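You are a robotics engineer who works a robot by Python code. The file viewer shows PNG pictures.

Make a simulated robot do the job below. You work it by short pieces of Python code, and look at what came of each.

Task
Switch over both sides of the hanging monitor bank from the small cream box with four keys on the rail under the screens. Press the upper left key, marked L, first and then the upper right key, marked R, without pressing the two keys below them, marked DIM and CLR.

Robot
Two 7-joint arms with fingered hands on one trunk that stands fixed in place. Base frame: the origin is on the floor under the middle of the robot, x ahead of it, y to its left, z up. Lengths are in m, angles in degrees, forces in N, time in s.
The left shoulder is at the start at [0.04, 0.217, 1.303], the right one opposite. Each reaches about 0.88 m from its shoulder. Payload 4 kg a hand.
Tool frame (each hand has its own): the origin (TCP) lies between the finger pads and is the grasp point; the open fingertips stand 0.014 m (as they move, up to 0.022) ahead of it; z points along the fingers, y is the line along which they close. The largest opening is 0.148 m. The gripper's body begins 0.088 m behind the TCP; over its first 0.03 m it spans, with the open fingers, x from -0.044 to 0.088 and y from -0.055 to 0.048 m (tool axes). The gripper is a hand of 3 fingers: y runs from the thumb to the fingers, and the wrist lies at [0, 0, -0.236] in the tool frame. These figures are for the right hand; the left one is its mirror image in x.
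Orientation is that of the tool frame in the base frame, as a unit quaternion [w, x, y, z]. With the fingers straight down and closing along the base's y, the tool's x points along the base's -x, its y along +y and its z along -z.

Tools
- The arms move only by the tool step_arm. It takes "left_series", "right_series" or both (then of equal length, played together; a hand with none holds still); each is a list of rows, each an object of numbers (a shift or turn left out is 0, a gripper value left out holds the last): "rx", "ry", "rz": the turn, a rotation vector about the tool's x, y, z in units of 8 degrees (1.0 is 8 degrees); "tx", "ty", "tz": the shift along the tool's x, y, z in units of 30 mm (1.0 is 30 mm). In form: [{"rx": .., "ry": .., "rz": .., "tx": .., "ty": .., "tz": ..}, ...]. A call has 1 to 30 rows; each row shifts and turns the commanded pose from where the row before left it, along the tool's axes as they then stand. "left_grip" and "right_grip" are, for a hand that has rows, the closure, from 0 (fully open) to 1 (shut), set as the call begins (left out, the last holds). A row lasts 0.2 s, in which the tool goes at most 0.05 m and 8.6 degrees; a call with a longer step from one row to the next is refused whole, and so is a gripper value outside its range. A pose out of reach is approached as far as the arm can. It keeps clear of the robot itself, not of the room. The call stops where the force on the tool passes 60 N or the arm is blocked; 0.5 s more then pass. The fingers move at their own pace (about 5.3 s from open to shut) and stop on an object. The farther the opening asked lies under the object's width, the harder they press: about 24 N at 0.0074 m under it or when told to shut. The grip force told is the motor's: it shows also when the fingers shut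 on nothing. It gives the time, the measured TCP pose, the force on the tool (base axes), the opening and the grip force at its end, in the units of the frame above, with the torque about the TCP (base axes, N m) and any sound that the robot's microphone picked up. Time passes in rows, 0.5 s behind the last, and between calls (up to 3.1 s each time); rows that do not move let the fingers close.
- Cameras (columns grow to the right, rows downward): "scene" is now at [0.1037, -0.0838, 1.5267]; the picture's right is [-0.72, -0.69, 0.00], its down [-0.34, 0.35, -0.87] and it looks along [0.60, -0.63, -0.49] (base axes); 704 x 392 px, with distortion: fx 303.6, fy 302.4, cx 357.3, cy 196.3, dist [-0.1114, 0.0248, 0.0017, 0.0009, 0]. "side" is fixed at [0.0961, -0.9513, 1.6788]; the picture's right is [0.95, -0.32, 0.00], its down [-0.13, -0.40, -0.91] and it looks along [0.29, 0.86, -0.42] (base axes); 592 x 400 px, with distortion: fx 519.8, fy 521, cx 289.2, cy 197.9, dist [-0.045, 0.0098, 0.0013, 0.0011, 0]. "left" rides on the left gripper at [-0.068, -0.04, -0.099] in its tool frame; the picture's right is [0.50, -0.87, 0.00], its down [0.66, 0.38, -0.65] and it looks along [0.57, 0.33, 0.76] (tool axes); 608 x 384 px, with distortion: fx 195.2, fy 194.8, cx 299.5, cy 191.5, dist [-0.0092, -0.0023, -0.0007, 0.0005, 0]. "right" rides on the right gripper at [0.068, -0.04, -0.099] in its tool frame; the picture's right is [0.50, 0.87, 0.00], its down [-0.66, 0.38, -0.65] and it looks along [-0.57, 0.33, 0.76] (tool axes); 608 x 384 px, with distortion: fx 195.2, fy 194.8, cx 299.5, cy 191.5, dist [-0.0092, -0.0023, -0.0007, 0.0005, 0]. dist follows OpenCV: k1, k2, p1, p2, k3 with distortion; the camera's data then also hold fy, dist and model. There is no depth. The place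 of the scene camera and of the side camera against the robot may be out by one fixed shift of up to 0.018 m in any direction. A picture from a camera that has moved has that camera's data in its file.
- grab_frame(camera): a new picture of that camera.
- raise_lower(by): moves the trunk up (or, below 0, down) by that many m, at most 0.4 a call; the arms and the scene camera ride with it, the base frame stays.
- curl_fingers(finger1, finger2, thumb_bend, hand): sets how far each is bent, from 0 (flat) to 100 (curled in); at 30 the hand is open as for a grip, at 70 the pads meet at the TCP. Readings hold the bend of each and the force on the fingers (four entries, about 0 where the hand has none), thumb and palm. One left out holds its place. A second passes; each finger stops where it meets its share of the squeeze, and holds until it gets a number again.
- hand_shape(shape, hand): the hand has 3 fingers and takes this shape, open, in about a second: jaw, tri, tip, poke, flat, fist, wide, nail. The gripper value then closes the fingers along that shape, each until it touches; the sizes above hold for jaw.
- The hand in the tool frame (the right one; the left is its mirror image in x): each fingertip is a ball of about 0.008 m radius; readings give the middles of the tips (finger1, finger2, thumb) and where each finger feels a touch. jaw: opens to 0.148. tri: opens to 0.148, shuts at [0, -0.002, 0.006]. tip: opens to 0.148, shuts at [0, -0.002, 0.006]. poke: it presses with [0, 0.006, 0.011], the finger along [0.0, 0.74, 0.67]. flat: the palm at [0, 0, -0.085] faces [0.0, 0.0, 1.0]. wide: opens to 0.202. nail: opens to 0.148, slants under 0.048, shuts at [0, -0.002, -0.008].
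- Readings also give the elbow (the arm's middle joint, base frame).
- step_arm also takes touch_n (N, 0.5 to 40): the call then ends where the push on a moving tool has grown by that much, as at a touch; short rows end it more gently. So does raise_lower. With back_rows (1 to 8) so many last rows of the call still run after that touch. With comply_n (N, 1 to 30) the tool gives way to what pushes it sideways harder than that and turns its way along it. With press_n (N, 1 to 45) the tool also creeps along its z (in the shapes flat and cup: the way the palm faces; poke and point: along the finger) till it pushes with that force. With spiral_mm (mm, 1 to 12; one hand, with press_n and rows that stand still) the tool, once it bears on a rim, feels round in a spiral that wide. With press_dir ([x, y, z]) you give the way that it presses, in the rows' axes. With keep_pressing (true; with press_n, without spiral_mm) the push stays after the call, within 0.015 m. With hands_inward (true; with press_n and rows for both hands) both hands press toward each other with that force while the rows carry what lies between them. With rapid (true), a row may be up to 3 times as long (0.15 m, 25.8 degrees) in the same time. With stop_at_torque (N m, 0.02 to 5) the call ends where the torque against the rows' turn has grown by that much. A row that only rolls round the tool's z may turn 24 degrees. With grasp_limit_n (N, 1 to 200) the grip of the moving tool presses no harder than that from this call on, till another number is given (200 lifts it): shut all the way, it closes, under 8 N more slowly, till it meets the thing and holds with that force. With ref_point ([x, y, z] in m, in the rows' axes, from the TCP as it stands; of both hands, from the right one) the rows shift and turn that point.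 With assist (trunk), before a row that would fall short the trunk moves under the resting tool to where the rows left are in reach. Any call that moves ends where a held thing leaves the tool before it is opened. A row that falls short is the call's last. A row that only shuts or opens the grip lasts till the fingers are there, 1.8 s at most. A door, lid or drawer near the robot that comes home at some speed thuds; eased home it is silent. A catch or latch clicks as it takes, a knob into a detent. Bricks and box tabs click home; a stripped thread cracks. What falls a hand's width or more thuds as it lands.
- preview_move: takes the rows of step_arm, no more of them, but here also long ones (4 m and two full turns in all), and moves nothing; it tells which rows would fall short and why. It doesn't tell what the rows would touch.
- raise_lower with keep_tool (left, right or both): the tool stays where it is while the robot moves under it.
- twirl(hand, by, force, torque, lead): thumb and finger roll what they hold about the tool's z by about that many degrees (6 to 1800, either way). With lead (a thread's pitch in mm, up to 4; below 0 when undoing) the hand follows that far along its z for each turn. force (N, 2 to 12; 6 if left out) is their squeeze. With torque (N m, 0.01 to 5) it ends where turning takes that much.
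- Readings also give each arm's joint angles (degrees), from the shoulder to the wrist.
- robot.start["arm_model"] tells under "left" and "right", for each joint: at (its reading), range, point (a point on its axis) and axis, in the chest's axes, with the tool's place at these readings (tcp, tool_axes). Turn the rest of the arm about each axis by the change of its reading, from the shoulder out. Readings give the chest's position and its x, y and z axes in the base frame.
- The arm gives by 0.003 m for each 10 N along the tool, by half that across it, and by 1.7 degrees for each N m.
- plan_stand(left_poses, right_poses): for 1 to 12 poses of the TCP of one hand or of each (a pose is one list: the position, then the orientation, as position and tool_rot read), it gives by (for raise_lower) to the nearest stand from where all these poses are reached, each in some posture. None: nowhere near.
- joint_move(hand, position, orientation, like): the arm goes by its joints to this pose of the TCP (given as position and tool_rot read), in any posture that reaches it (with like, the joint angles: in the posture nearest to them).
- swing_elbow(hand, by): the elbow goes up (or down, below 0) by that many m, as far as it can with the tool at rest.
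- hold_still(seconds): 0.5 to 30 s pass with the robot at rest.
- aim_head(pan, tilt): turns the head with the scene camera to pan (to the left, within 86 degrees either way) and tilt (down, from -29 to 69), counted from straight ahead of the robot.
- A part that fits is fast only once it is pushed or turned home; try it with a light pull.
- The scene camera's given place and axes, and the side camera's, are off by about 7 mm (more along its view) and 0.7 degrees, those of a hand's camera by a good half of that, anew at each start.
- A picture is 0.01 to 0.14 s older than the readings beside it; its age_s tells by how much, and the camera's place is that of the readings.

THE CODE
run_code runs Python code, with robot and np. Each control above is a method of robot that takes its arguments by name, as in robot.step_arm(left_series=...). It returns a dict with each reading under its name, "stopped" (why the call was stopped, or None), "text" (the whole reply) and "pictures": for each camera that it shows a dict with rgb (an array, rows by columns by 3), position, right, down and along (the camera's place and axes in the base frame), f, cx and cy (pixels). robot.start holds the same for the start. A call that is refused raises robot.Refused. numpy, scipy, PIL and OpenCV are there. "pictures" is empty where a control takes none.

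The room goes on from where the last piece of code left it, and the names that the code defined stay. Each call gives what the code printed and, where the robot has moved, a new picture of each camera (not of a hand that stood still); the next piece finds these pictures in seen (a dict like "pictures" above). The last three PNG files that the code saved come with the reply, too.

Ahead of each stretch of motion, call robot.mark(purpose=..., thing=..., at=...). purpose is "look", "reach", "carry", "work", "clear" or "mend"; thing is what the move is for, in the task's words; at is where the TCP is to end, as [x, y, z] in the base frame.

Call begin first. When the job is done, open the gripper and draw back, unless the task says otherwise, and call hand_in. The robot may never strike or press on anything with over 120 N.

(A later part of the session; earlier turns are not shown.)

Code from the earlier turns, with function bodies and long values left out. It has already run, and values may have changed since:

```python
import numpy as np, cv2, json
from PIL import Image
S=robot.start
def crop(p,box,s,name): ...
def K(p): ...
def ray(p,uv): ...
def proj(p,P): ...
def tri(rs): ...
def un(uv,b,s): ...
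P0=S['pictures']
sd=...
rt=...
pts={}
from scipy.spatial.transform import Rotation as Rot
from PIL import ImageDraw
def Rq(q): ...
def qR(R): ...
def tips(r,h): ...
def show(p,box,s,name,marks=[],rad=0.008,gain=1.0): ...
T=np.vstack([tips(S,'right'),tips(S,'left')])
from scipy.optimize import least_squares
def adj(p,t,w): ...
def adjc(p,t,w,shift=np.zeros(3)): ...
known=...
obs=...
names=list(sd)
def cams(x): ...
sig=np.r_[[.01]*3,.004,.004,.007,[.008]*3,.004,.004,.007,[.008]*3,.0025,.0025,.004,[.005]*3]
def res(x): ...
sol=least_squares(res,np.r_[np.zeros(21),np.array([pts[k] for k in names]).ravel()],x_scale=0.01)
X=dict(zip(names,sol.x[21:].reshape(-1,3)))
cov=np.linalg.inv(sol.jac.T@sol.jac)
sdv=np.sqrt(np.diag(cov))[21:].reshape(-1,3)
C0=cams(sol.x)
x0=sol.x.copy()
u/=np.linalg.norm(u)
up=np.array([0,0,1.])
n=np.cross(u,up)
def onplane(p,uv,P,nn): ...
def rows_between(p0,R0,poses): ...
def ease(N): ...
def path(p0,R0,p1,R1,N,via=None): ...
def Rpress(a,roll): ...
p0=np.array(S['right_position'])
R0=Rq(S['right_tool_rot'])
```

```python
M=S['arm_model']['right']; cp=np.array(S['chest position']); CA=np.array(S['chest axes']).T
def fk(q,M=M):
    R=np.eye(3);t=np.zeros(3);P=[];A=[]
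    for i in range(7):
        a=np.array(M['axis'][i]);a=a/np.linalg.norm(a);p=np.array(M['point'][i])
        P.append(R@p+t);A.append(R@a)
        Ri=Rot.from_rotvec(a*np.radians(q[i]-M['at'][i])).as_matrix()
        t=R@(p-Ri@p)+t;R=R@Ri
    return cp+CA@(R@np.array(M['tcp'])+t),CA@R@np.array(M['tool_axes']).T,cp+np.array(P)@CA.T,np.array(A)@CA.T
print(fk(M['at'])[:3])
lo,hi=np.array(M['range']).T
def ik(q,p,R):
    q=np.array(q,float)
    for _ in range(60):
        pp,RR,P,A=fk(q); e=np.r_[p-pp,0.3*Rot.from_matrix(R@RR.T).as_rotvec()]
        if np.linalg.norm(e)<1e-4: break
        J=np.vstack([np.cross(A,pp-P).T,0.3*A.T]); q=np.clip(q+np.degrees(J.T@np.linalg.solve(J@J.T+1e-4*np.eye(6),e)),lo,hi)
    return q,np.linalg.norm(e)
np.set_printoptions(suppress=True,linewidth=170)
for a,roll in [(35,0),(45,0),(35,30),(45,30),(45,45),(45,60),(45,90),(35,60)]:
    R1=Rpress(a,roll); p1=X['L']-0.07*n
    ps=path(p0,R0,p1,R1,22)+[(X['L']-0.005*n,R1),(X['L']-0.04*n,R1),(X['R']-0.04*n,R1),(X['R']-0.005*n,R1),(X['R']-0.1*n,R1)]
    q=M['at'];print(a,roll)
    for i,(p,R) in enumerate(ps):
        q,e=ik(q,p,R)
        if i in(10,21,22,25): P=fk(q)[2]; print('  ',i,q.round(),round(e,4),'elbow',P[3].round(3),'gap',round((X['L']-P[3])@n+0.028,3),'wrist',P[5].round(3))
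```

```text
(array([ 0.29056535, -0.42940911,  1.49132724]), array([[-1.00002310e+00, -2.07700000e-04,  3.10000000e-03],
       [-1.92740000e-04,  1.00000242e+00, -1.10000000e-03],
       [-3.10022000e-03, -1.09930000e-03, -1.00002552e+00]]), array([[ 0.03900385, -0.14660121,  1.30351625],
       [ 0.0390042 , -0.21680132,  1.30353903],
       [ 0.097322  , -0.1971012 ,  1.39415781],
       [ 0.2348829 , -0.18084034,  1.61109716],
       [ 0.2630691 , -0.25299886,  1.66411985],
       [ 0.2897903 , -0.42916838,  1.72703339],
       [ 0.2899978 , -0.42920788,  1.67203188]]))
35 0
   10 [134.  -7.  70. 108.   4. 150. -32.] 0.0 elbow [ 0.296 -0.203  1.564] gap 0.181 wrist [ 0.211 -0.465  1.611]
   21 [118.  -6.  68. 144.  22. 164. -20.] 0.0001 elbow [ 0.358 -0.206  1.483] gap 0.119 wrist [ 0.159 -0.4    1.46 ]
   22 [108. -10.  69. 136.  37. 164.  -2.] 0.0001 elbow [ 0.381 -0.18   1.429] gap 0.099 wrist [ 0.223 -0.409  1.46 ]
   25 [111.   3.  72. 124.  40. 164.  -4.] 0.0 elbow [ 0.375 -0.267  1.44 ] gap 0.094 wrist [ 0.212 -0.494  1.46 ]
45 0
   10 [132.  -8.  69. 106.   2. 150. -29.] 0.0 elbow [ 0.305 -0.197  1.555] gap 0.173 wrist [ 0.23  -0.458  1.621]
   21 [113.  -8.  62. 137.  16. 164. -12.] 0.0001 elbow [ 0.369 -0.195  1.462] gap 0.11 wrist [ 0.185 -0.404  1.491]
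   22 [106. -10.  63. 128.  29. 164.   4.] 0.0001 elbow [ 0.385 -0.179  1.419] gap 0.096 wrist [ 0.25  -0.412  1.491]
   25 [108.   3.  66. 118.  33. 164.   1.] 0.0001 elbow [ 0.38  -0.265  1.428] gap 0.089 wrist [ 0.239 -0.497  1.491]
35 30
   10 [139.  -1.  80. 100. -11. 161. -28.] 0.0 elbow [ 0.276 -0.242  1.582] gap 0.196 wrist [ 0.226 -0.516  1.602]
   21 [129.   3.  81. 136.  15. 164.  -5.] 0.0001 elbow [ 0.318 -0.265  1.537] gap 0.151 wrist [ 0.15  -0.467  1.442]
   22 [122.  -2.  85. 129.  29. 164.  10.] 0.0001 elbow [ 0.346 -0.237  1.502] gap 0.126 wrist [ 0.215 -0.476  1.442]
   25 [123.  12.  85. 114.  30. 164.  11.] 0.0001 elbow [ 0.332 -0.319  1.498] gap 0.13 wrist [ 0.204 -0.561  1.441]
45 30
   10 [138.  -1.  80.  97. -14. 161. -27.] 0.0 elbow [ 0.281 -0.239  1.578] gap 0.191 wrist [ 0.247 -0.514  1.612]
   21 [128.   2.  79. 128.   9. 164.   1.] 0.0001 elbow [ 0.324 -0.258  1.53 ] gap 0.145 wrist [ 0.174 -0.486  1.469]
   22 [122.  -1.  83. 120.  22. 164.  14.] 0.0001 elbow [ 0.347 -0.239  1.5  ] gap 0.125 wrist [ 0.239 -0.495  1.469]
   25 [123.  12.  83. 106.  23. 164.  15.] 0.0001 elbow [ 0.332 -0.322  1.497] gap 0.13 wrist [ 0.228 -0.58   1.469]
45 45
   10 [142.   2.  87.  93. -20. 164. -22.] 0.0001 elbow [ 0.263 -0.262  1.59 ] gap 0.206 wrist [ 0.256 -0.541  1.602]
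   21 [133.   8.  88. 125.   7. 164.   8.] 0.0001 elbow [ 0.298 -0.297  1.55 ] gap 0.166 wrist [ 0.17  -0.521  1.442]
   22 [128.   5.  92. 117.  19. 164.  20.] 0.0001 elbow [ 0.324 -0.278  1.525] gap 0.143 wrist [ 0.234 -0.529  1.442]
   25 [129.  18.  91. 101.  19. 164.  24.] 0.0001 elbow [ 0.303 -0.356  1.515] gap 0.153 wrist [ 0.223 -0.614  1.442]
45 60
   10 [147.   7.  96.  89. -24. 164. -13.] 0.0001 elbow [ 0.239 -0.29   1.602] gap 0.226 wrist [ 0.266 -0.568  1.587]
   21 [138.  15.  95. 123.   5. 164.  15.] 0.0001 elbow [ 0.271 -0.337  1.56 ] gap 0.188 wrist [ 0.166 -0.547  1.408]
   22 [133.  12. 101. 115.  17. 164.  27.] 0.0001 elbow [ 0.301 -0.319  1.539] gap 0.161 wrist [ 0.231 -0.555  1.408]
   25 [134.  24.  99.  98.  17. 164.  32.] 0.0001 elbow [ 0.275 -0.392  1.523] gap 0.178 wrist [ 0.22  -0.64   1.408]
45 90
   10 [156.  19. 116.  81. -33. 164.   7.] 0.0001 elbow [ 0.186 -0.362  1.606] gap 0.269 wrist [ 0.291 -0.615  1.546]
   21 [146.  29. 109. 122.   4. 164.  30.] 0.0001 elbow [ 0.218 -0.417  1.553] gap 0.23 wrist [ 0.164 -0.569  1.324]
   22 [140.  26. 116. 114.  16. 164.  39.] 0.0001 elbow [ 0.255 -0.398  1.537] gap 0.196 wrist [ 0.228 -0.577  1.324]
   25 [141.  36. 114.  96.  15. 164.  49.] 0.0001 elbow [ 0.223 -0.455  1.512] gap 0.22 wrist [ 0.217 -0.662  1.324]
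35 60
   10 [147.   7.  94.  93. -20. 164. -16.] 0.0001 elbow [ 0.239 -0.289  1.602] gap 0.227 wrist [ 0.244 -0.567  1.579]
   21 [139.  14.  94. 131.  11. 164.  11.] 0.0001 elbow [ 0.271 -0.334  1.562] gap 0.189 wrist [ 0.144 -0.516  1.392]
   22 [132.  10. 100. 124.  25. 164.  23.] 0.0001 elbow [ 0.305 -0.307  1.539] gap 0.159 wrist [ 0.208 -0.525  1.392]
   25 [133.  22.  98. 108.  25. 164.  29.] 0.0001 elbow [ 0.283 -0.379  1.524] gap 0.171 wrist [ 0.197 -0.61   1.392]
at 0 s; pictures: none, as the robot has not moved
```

```python
R1=Rpress(45,48); tipc=np.array([0,0.0,0.0056]); 
def tcp_for(P,gap): return P-(gap+0.008)*n-R1@tipc
p1=tcp_for(X['L'],0.055)
ps=path(p0,R0,p1,R1,21)
rest=[(tcp_for(X['L'],-0.006),R1),(tcp_for(X['L'],0.03),R1),(tcp_for(X['R'],0.03),R1),(tcp_for(X['R'],-0.006),R1),(tcp_for(X['R'],0.1),R1)]
pv=robot.preview_move(right_series=rows_between(p0,R0,ps+rest)); print(pv['text'])
box=np.array([[x,y,z] for x in(-.08,.09) for y in(-.06,.05) for z in(-.2,-.06)])
print('hand clearance to key plane',min(((X['L']-(p+box@R.T))@n).min() for p,R in ps))
if 'every row is in reach' in pv['text']:
    robot.mark(purpose='reach',thing='upper left key, marked L',at=[float(v) for v in p1])
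    r=robot.hand_shape(shape='poke',hand='right'); print(r['text'])
    pa,Ra=np.array(r['right_position']),Rq(r['right_tool_rot'])
    r=robot.step_arm(right_series=rows_between(pa,Ra,path(pa,Ra,p1,R1,21))); print(r['text']); print(p1,qR(R1))
```

```text
every row is in reach
right fingertips at the last pose, as now bent (base frame): [[0.333, -0.482, 1.398], [0.321, -0.577, 1.292], [0.249, -0.454, 1.287]]
hand clearance to key plane 0.01483603996511628
clock: 1.6
left_position: [0.3082, -0.063, 1.444]
left_tool_rot: [-0.001, 0.0, 1.0, 0.001]
left_contact_force: [0.3, 0.2, 0.8]
left_torque: [-0.01, 0.03, -0.01]
left_opening: 0.1477
left_finger_force: 0.1
left_shape: jaw
left_bend: [30.0, 30.0, 30.0]
left_finger forces: [0.1, 0.0, 0.0, 0.1, 0.0, 0.0]
left_fingertips: [[-0.0709, 0.0408, 0.0062], [0.0722, 0.0416, 0.0061], [-0.0003, -0.0817, 0.0064]]
left_joint angles: [138.6, 1.8, -79.8, 78.8, -93.1, 135.4, -51.7]
left_elbow: [0.2769, 0.1984, 1.5813]
right_position: [0.2966, -0.43, 1.4884]
right_tool_rot: [-0.001, 0.0, 1.0, 0.0]
right_contact_force: [-0.2, 0.0, 0.2]
right_torque: [0.0, -0.02, -0.01]
right_opening: 0.0001
right_finger_force: 0.1
right_shape: poke
right_bend: [78.0, 78.0, 95.0]
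right_finger forces: [0.0, 0.0, 0.1, 0.0, 0.1, 0.0]
right_fingertips: [[0.0153, 0.0084, -0.0309], [-0.0158, 0.0072, -0.0311], [0.0003, 0.0053, 0.005]]
right_joint angles: [147.2, -10.3, 86.5, 79.4, -20.2, 140.9, -45.9]
right_elbow: [0.2354, -0.1801, 1.6143]
trunk travel left (down, up): [-0.473, 0.033]
chest position: [0.0035, -0.0016, 1.3027]
chest axes: [[1.0, 0.0, -0.0035], [0.0, 1.0, 0.0011], [0.0035, -0.0011, 1.0]]
head pan, tilt: [-46.3, 29.3]
clock: 7.2
left_position: [0.308, -0.063, 1.444]
left_tool_rot: [-0.001, 0.0, 1.0, 0.001]
left_contact_force: [-0.3, -0.8, 0.3]
left_torque: [0.02, 0.02, 0.0]
left_opening: 0.1477
left_finger_force: 0.0
left_shape: jaw
left_bend: [30.0, 30.0, 30.0]
left_finger forces: [0.0, 0.0, 0.1, 0.1, 0.1, 0.0]
left_fingertips: [[-0.0709, 0.0408, 0.0062], [0.0722, 0.0416, 0.0061], [-0.0003, -0.0817, 0.0064]]
left_joint angles: [138.7, 1.9, -79.8, 78.8, -93.1, 135.5, -51.9]
left_elbow: [0.2752, 0.1992, 1.582]
right_position: [0.3526, -0.4263, 1.3279]
right_tool_rot: [0.016, 0.735, 0.441, 0.514]
right_contact_force: [1.3, 0.4, 0.0]
right_torque: [-0.03, -0.01, -0.01]
right_opening: 0.0001
right_finger_force: 0.0
right_shape: poke
right_bend: [78.0, 78.0, 90.0]
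right_finger forces: [0.0, 0.1, 0.0, 0.0, 0.0, 0.0]
right_fingertips: [[0.0177, 0.0101, -0.0327], [-0.0168, 0.0087, -0.0323], [-0.0005, 0.0003, 0.006]]
right_joint angles: [142.5, 9.1, 93.2, 124.4, 22.9, 141.6, 30.2]
right_elbow: [0.2588, -0.3064, 1.5861]
right joints allow a turn about the tool's z of: [160.0, -240.0]
trunk travel left (down, up): [-0.473, 0.033]
chest position: [0.0045, -0.003, 1.3024]
chest axes: [[1.0, 0.0, -0.0032], [0.0, 1.0, 0.0016], [0.0032, -0.0016, 1.0]]
head pan, tilt: [-46.3, 29.3]
[ 0.35308596 -0.42867726  1.32713845] [0.014822372562501535, 0.7369679028551014, 0.4398314504321644, 0.5130369408178235]
at 7 s; pictures: scene, right, side
```

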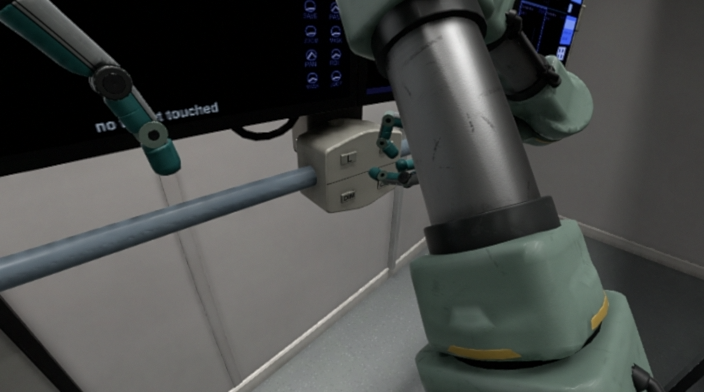

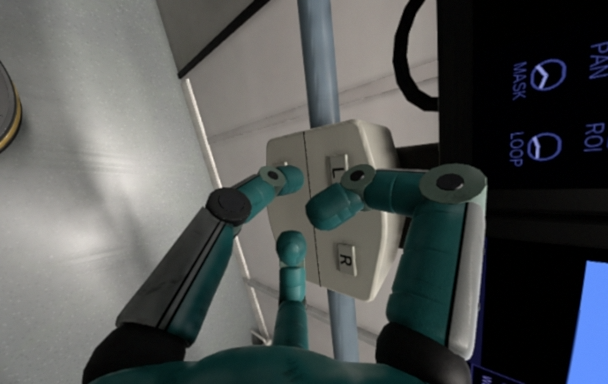

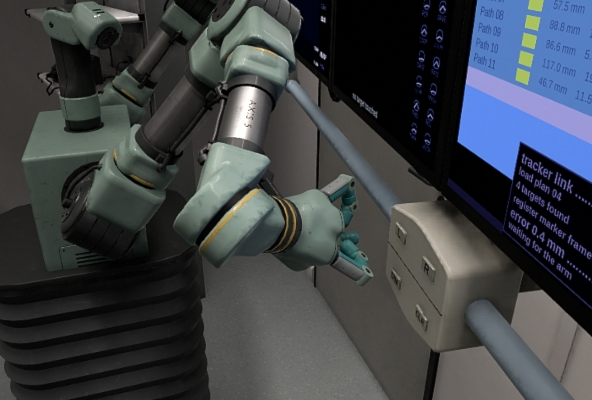

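```python
P1={k:seen[k] for k in('scene','right','side')}; r1=r
def cams_for(P,x): return dict(side=adjc(P['side'],x[3:6],x[6:9],x[:3]),scene=adjc(P['scene'],x[9:12],x[12:15],x[:3]),right=adjc(P['right'],x[15:18],x[18:21]))
C1=cams_for(P1,x0); T1=tips(r1,'right'); print(T1)
mk=list(T1)+[X[k] for k in('L','R','DIM','CLR','sl','sr')]
show(C1['side'],(300,160,480,360),6,'a.png',mk,gain=1.6)
show(C1['scene'],(300,100,430,220),9,'b.png',mk,gain=1.8)
show(C1['right'],(200,110,420,310),5,'c.png',mk,gain=1.5)
```

```text
[[ 0.33524579 -0.43475479  1.36124573]
 [ 0.33184402 -0.45668054  1.33478709]
 [ 0.35737081 -0.42423456  1.32484823]]
at 7 s; pictures: a.png, b.png, c.png
```

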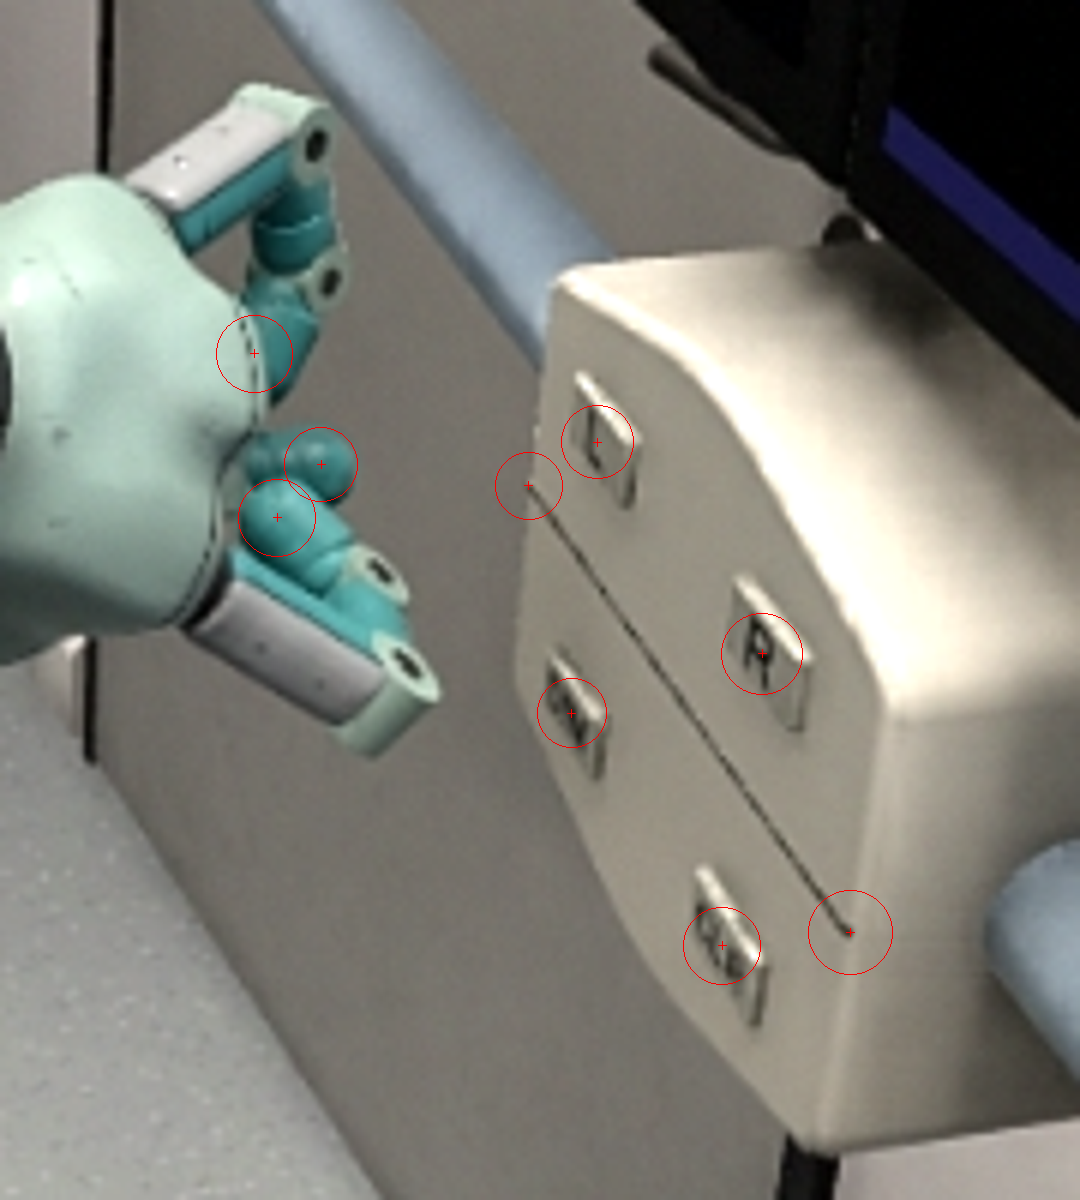

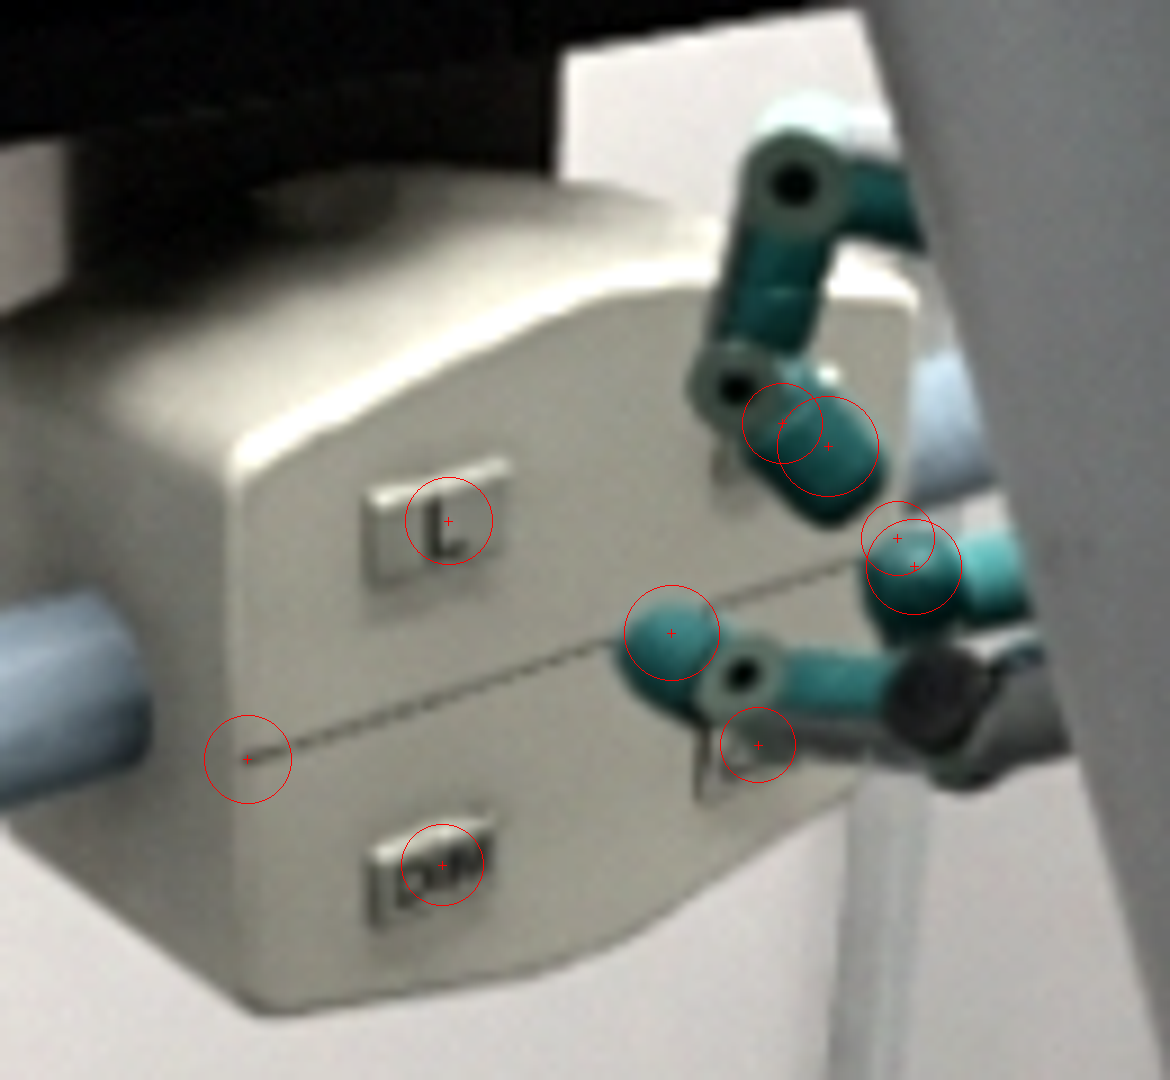

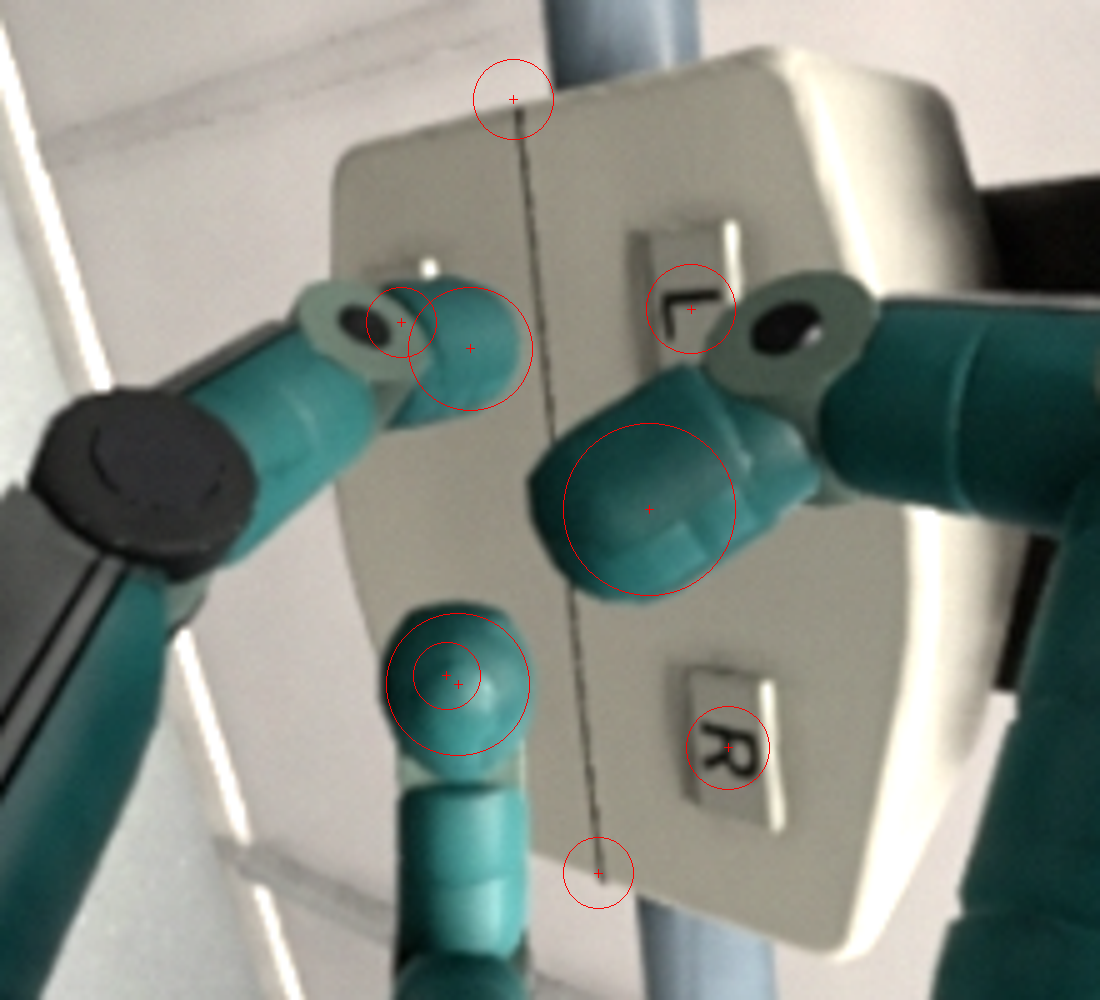

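```python
pc,Rc=np.array(r1['right_position']),Rq(r1['right_tool_rot'])
def totool(ry): return Rc.T@(ry[0]-pc),Rc.T@ry[1]
def mir(ry): return ry[0]*[-1,1,1],ry[1]*[-1,1,1]
d_in=tri([totool(ray(C1['scene'],un((737,388),(300,100),9))),totool(ray(C1['right'],un((785,327),(200,110),5)))])
m_in=tri([totool(ray(C1['scene'],un((795,183),(300,100),9))),totool(ray(C1['right'],(450.5,182)))])
d_out=tri([totool(ray(C1['side'],un((330,283),(300,160),6))),mir(totool(ray(C1['side'],un((379,573),(300,160),6))))])
m_out=tri([totool(ray(C1['side'],un((316,146),(300,160),6))),mir(totool(ray(C1['side'],un((406,662),(300,160),6))))])
t_d=tri([totool(ray(C1['scene'],un((742,675),(300,100),9))),totool(ray(C1['right'],un((364,327),(200,110),5)))])
for k,v in dict(d_in=d_in,m_in=m_in,d_out=d_out,m_out=m_out,t_d=t_d).items(): print(k,v[0].round(4),np.round(v[1],4))
ax=np.array([-.5,.866,0])
for a in (45,40,35,30,25,20,15):
    d=np.array([0,np.sin(np.radians(a)),np.cos(np.radians(a))]); s=np.sqrt(1-(d@ax)**2); tip=np.array([0,0,.006])@d+.008
    print(a,'distal',round(tip-(d_out[0]@d+.008*s),4),'middle',round(tip-(m_out[0]@d+.009*s),4),'thumb joint',round(tip-(t_d[0]@d+.008),4))
```

```text
d_in [ 0.0371  0.0112 -0.0263] [0.0002 0.0002]
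m_in [ 0.0596  0.0235 -0.0484] [0.0004 0.0004]
d_out [ 0.0309  0.0239 -0.0208] [0.0002 0.0002]
m_out [ 0.0528  0.0387 -0.0446] [0.0001 0.0001]
t_d [ 0.0049 -0.0166 -0.0077] [0.0008 0.0008]
45 distal 0.0037 middle 0.0093 thumb joint 0.0215
40 distal 0.0065 middle 0.0144 thumb joint 0.0212
35 distal 0.0093 middle 0.0195 thumb joint 0.0208
30 distal 0.0121 middle 0.0244 thumb joint 0.0202
25 distal 0.0148 middle 0.0292 thumb joint 0.0195
20 distal 0.0174 middle 0.0337 thumb joint 0.0186
15 distal 0.0199 middle 0.0381 thumb joint 0.0176
at 7 s; pictures: none, as the robot has not moved
```

```python
known1=[('side',T1[2],un((323,464),(300,160),6),.7),('side',T1[1],un((280,517),(300,160),6),1),('scene',T1[2],un((665,650),(300,100),9),1),('scene',T1[0],un((828,465),(300,100),9),1.5),('right',T1[2],un((457,345),(200,110),5),1.5),('right',T1[1],un((457,677),(200,110),5),1.5)]
obs1=[('scene','L',un((445,530),(300,100),9),.6),('scene','DIM',un((440,878),(300,100),9),.6),('scene','sl',un((245,760),(300,100),9),.8),
      ('right','L',un((690,310),(200,110),5),1),('right','R',un((729,750),(200,110),5),.6),('right','sl',un((518,108),(200,110),5),1),('right','sr',un((603,882),(200,110),5),1)]
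def res2(x):
    c=cams_for(P1,x); Xx=dict(zip(names,x[21:].reshape(-1,3))); r=[res(x)]
    for cam,P,uv,s in known1: r.append((proj(c[cam],P)[0]-uv)/s)
    for cam,k,uv,s in obs1: r.append((proj(c[cam],Xx[k])[0]-uv)/s)
    return np.concatenate(r)
sol=least_squares(res2,x0,x_scale=0.01); x1=sol.x; X=dict(zip(names,x1[21:].reshape(-1,3))); print(sol.cost)
for k in names[:6]: print(k,X[k].round(4),round((X[k]-X['L'])@n,4))
R2=Rpress(28,48); tipc=np.array([-0.0005,0.0003,0.006])
def tcp_for(P,gap): return P-(gap+0.008)*n-R2@tipc
ps=path(p1,R1,tcp_for(X['L'],0.010),R2,6)
rest=[(tcp_for(X['L'],-0.008),R2),(tcp_for(X['L'],0.025),R2),(tcp_for(X['R'],0.025),R2),(tcp_for(X['R'],-0.008),R2),(tcp_for(X['R'],0.1),R2)]
print(robot.preview_move(right_series=rows_between(p1,R1,ps+rest))['text'])
q=r1['right_joint angles']
for p,R in ps+rest:
    q,e=ik(q,p,R);P=fk(q)[2];print(q.round(),((X['L']-P[3:5])@n+.028).round(3))
```

```text
16.605339434604375
L [ 0.4194 -0.4347  1.325 ] 0.0
R [ 0.4083 -0.5198  1.325 ] 0.0
DIM [ 0.4203 -0.4339  1.252 ] 0.0008
CLR [ 0.409  -0.5188  1.252 ] 0.0006
sl [ 0.4285 -0.3928  1.2891] 0.0036
sr [ 0.4061 -0.562   1.289 ] 0.0033
every row is in reach
right fingertips at the last pose, as now bent (base frame): [[0.269, -0.509, 1.358], [0.267, -0.531, 1.332], [0.3, -0.505, 1.327]]
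[141.   9.  94. 125.  26. 143.  30.] [0.196 0.206]
[140.   9.  94. 126.  29. 143.  29.] [0.192 0.203]
[139.   8.  95. 128.  32. 145.  28.] [0.187 0.199]
[138.   7.  96. 130.  35. 146.  27.] [0.181 0.195]
[137.   7.  97. 132.  39. 147.  26.] [0.176 0.191]
[136.   6.  97. 133.  41. 148.  25.] [0.173 0.188]
[133.   5.  98. 131.  43. 150.  27.] [0.161 0.173]
[138.   8.  96. 135.  39. 146.  23.] [0.184 0.201]
[138.  19.  94. 119.  37. 147.  27.] [0.191 0.206]
[133.  17.  96. 116.  41. 151.  30.] [0.167 0.178]
[150.  23.  87. 125.  28. 141.  22.] [0.25  0.275]
at 7 s; pictures: scene, side
```

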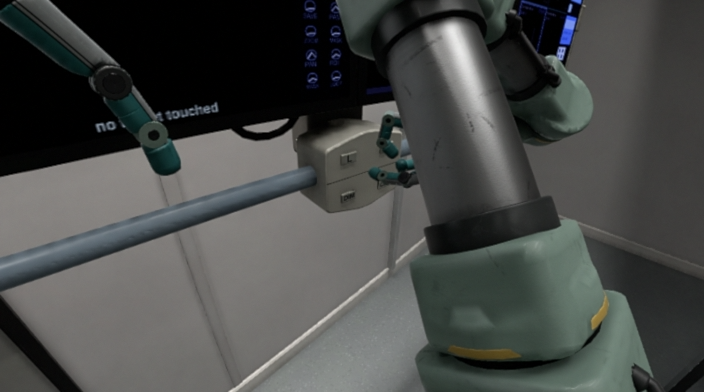

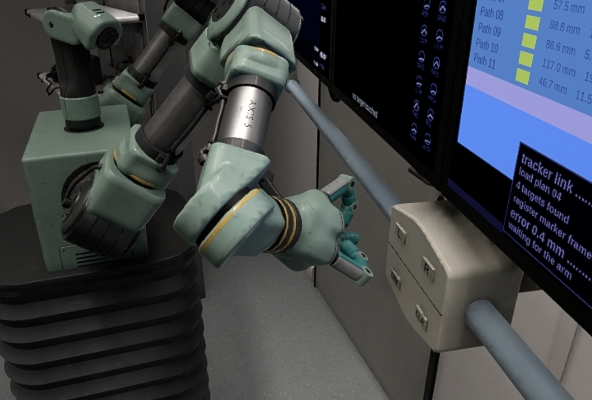

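```python
def pose(r): return np.array(r['right_position']),Rq(r['right_tool_rot'])
def rep(r,key):
    t=tips(r,'right')[2]-X[key]
    print('stopped',r['stopped'],'| gap %.4f side %.4f up %.4f'%(-(t@n)-.008,t@u,t[2]))
    print('\n'.join(l for l in r['text'].split('\n') if not l.startswith('left_')))
p2=tcp_for(X['L'],0.010)
robot.mark(purpose='reach',thing='upper left key, marked L',at=[float(v) for v in p2])
pa,Ra=pose(r1)
r=robot.step_arm(right_series=rows_between(pa,Ra,path(pa,Ra,p2,R2,6))); rep(r,'L')
Pn=r['pictures']; Cn=cams_for(Pn,x1); mk=[tips(r,'right')[2],tips(r,'right')[2]+0.018*n]
show(Cn['side'],(300,160,480,360),5,'a.png',mk,gain=1.6)
show(Cn['scene'],(300,100,430,220),8,'b.png',mk,gain=1.8)
show(Cn['right'],(200,90,420,310),4,'c.png',mk,gain=1.5)
```

```text
stopped None | gap 0.0105 side -0.0016 up 0.0001
clock: 8.9
right_position: [0.3953, -0.4348, 1.3272]
right_tool_rot: [0.124, 0.727, 0.358, 0.573]
right_contact_force: [0.3, -0.2, 0.7]
right_torque: [0.0, -0.01, 0.01]
right_opening: 0.0001
right_finger_force: 0.1
right_shape: poke
right_bend: [78.0, 78.0, 90.0]
right_finger forces: [0.1, 0.0, 0.0, 0.0, 0.0, 0.1]
right_fingertips: [[0.0177, 0.0101, -0.0327], [-0.0168, 0.0087, -0.0323], [-0.0005, 0.0003, 0.006]]
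right_joint angles: [139.2, 6.8, 98.1, 133.9, 43.8, 141.5, 28.8]
right_elbow: [0.2771, -0.289, 1.5727]
right joints allow a turn about the tool's z of: [160.0, -230.0]
trunk travel left (down, up): [-0.473, 0.033]
chest position: [0.0041, -0.0026, 1.3034]
chest axes: [[1.0, 0.0, -0.0033], [0.0, 1.0, 0.0015], [0.0033, -0.0015, 1.0]]
head pan, tilt: [-46.3, 29.3]
Traceback (most recent call last):
  File "code11", line 11, in <module>
    Pn=r['pictures']; Cn=cams_for(Pn,x1); mk=[tips(r,'right')[2],tips(r,'right')[2]+0.018*n]
                         ~~~~~~~~^^^^^^^
  File "code8", line 3, in cams_for
    def cams_for(P,x): return dict(side=adjc(P['side'],x[3:6],x[6:9],x[:3]),scene=adjc(P['scene'],x[9:12],x[12:15],x[:3]),right=adjc(P['right'],x[15:18],x[18:21]))
                                             ~^^^^^^^^
KeyError: 'side'
at 9 s; pictures: scene, right, side
```

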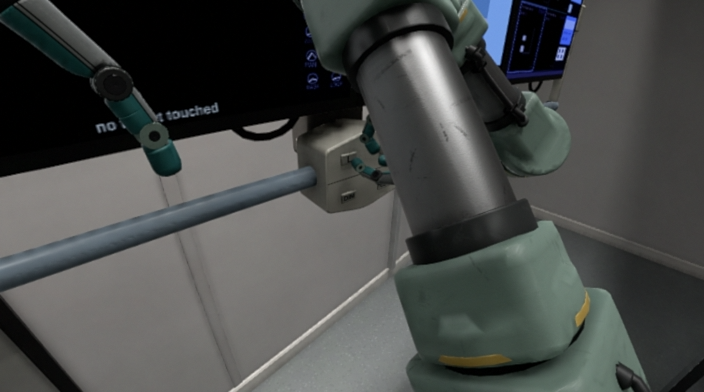

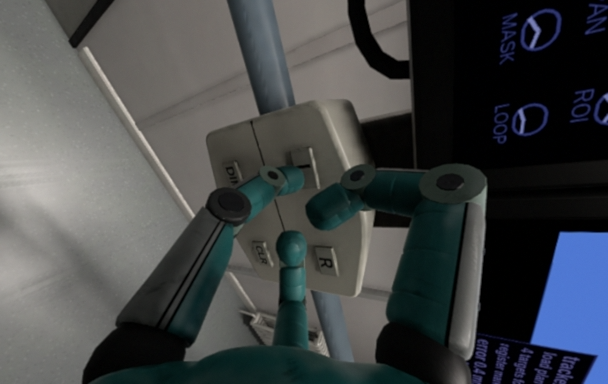

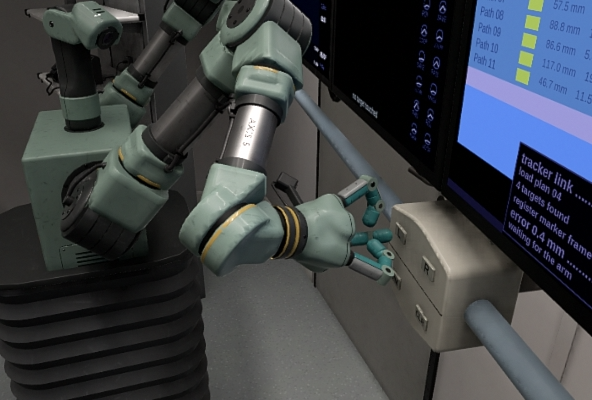

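```python
r2=r; P2={k:seen[k] for k in('scene','right','side')}
Cn=cams_for(P2,x1); mk=[tips(r,'right')[2],tips(r,'right')[2]+0.0185*n]
show(Cn['side'],(300,160,480,360),5,'a.png',mk,gain=1.6)
show(Cn['scene'],(300,100,430,220),8,'b.png',mk,gain=1.8)
show(Cn['right'],(200,90,420,310),4,'c.png',mk,gain=1.5)
```

```text
at 9 s; pictures: a.png, b.png, c.png
```

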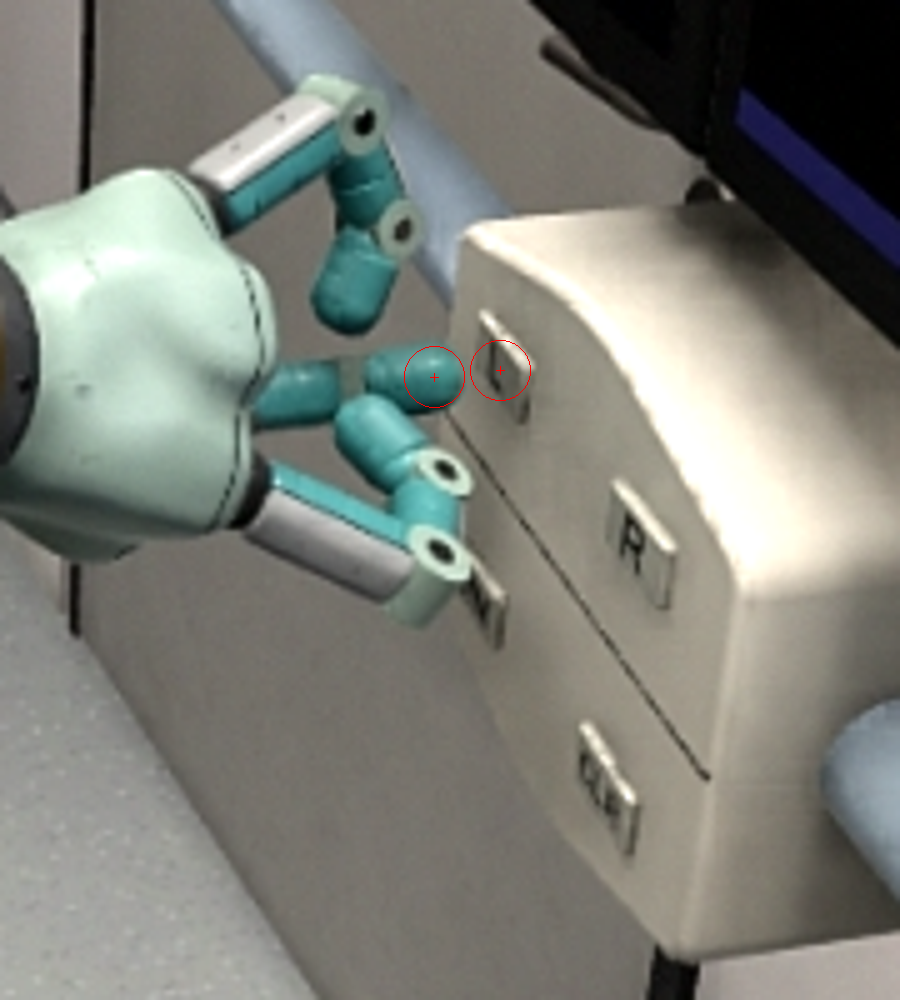

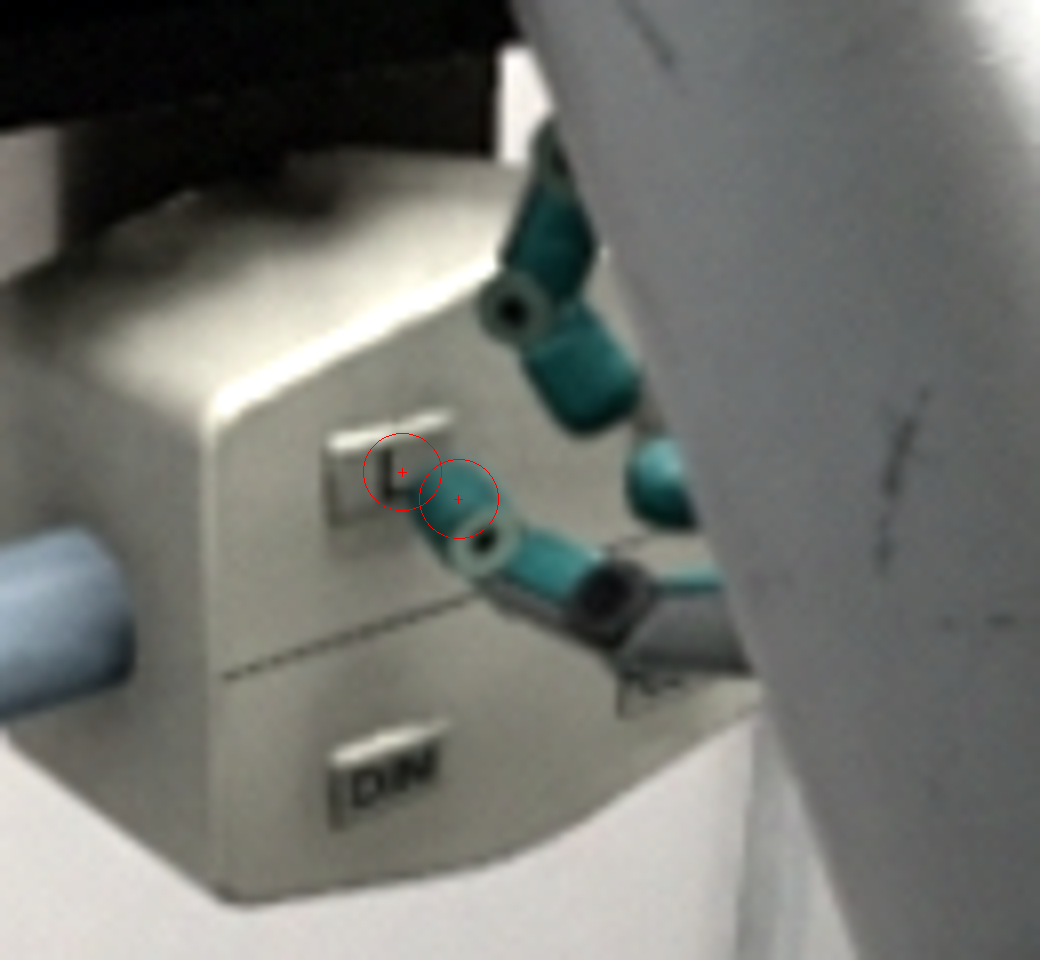

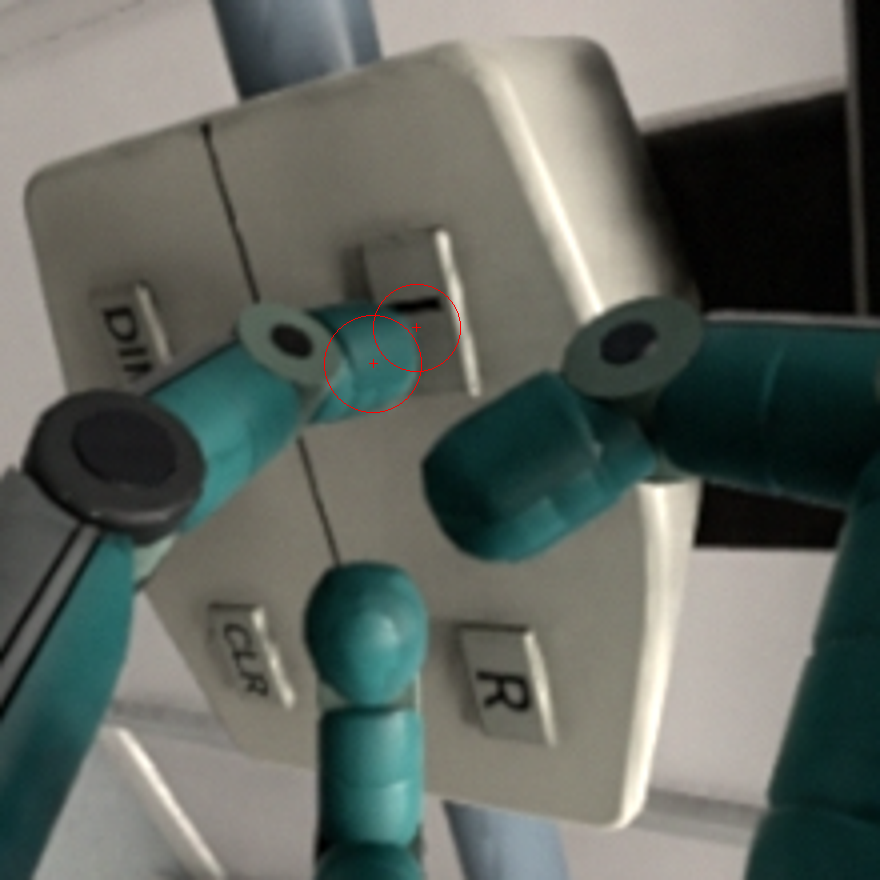

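```python
def press(r,key,touch,depth=0.009,back=0.024):
    pa,Ra=pose(r); gap=-((tips(r,'right')[2]-X[key])@n)-.008
    steps=[(gap-0.003)/2]*2+[0.0012]*int(round((0.003+depth)/0.0012))+[-back/3]*3
    d=Ra.T@n/0.03
    rows=[dict(tx=float(d[0]*s),ty=float(d[1]*s),tz=float(d[2]*s)) for s in steps]
    return robot.step_arm(right_series=rows,touch_n=touch,back_rows=3)
robot.mark(purpose='work',thing='upper left key, marked L',at=[float(v) for v in tcp_for(X['L'],-0.003)])
r=press(r2,'L',5.0); r3=r; rep(r,'L')
```

```text
stopped None | gap 0.0207 side -0.0003 up 0.0015
clock: 12.6
right_position: [0.3853, -0.4321, 1.3286]
right_tool_rot: [0.123, 0.728, 0.359, 0.572]
right_contact_force: [-0.3, -0.1, -0.1]
right_torque: [-0.01, 0.0, 0.01]
right_opening: 0.0001
right_finger_force: 0.0
right_shape: poke
right_bend: [78.0, 78.0, 88.0]
right_finger forces: [0.0, 0.0, 0.0, 0.0, 0.0, 0.0]
right_fingertips: [[0.0177, 0.0101, -0.0327], [-0.0168, 0.0087, -0.0323], [-0.0005, 0.0003, 0.006]]
right_joint angles: [140.7, 7.4, 97.2, 135.2, 42.4, 140.5, 27.6]
right_elbow: [0.2713, -0.2926, 1.5793]
right joints allow a turn about the tool's z of: [160.0, -220.0]
a touch in row 10; it went on from row 13
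trunk travel left (down, up): [-0.473, 0.033]
chest position: [0.0041, -0.0027, 1.3034]
chest axes: [[1.0, 0.0, -0.0033], [0.0, 1.0, 0.0016], [0.0033, -0.0016, 1.0]]
head pan, tilt: [-46.4, 29.3]
heard: click
at 13 s; pictures: scene, right, side
```

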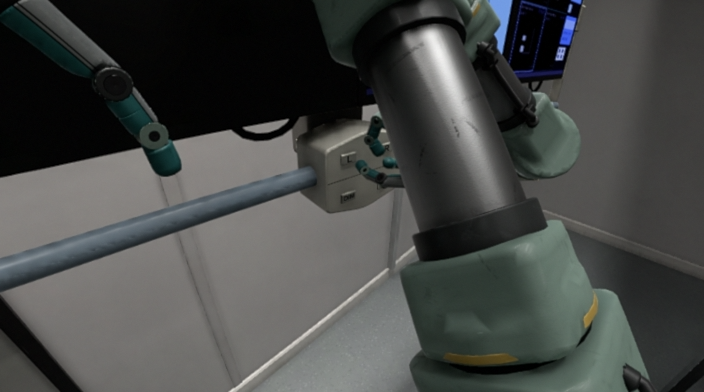

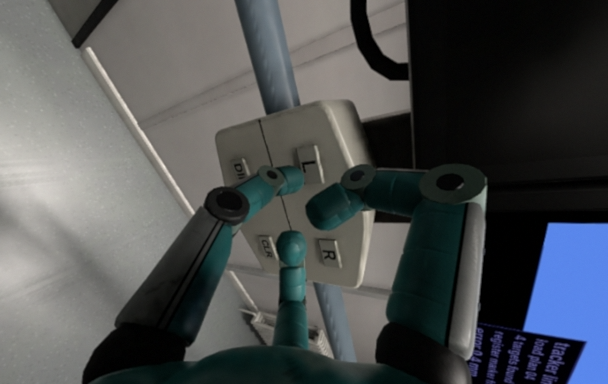

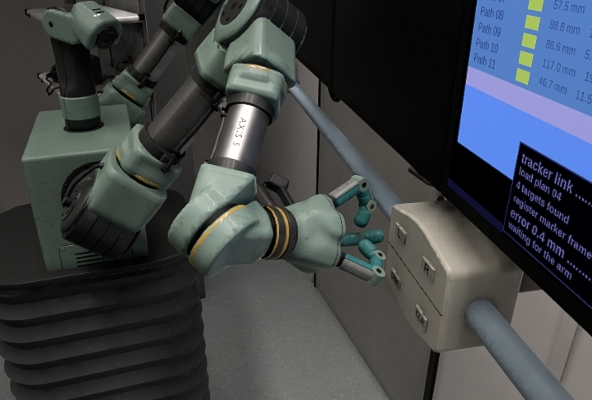

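```python
p3=tcp_for(X['R'],0.010); pa,Ra=pose(r3)
robot.mark(purpose='reach',thing='upper right key, marked R',at=[float(v) for v in p3])
r=robot.step_arm(right_series=rows_between(pa,Ra,path(pa,Ra,p3,R2,6,via=tcp_for(X['R'],0.024)+0.015*u))); r4=r; rep(r,'R')
t=tips(r,'right')[2]-X['R']
if r['stopped'] is None and abs(t@u)<0.004 and abs(t[2])<0.003:
    robot.mark(purpose='work',thing='upper right key, marked R',at=[float(v) for v in tcp_for(X['R'],-0.003)])
    r=press(r4,'R',5.0); r5=r; rep(r,'R')
```

```text
stopped None | gap 0.0119 side -0.0016 up -0.0002
clock: 14.3
right_position: [0.3828, -0.5196, 1.3269]
right_tool_rot: [0.124, 0.728, 0.358, 0.572]
right_contact_force: [-0.1, -0.2, 0.0]
right_torque: [-0.01, 0.03, 0.01]
right_opening: 0.0001
right_finger_force: 0.0
right_shape: poke
right_bend: [78.0, 78.0, 88.0]
right_finger forces: [0.0, 0.0, 0.0, 0.0, 0.1, 0.0]
right_fingertips: [[0.0177, 0.0101, -0.0327], [-0.0168, 0.0087, -0.0323], [-0.0005, 0.0003, 0.006]]
right_joint angles: [139.3, 18.5, 95.3, 118.4, 41.3, 143.0, 31.9]
right_elbow: [0.2628, -0.3609, 1.555]
right joints allow a turn about the tool's z of: [150.0, -230.0]
trunk travel left (down, up): [-0.473, 0.033]
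chest position: [0.0044, -0.0022, 1.3021]
chest axes: [[1.0, 0.0, -0.0035], [0.0, 1.0, 0.0021], [0.0035, -0.0021, 1.0]]
head pan, tilt: [-46.3, 29.3]
stopped None | gap 0.0198 side -0.0003 up -0.0002
clock: 17.5
right_position: [0.3751, -0.5173, 1.3269]
right_tool_rot: [0.125, 0.727, 0.358, 0.572]
right_contact_force: [-0.2, 0.2, 0.5]
right_torque: [0.02, 0.0, -0.02]
right_opening: 0.0001
right_finger_force: 0.0
right_shape: poke
right_bend: [78.0, 78.0, 89.0]
right_finger forces: [0.1, 0.1, 0.1, 0.0, 0.0, 0.1]
right_fingertips: [[0.0177, 0.0101, -0.0327], [-0.0168, 0.0087, -0.0323], [-0.0005, 0.0003, 0.006]]
right_joint angles: [142.3, 19.1, 95.8, 119.7, 42.7, 137.9, 33.6]
right_elbow: [0.2483, -0.3634, 1.5684]
right joints allow a turn about the tool's z of: [150.0, -230.0]
a touch in row 8; it went on from row 13
trunk travel left (down, up): [-0.474, 0.032]
chest position: [0.0042, -0.0032, 1.3042]
chest axes: [[1.0, 0.0001, -0.0028], [-0.0001, 1.0, 0.002], [0.0028, -0.002, 1.0]]
head pan, tilt: [-46.4, 29.3]
heard: click
at 17 s; pictures: scene, right, side
```

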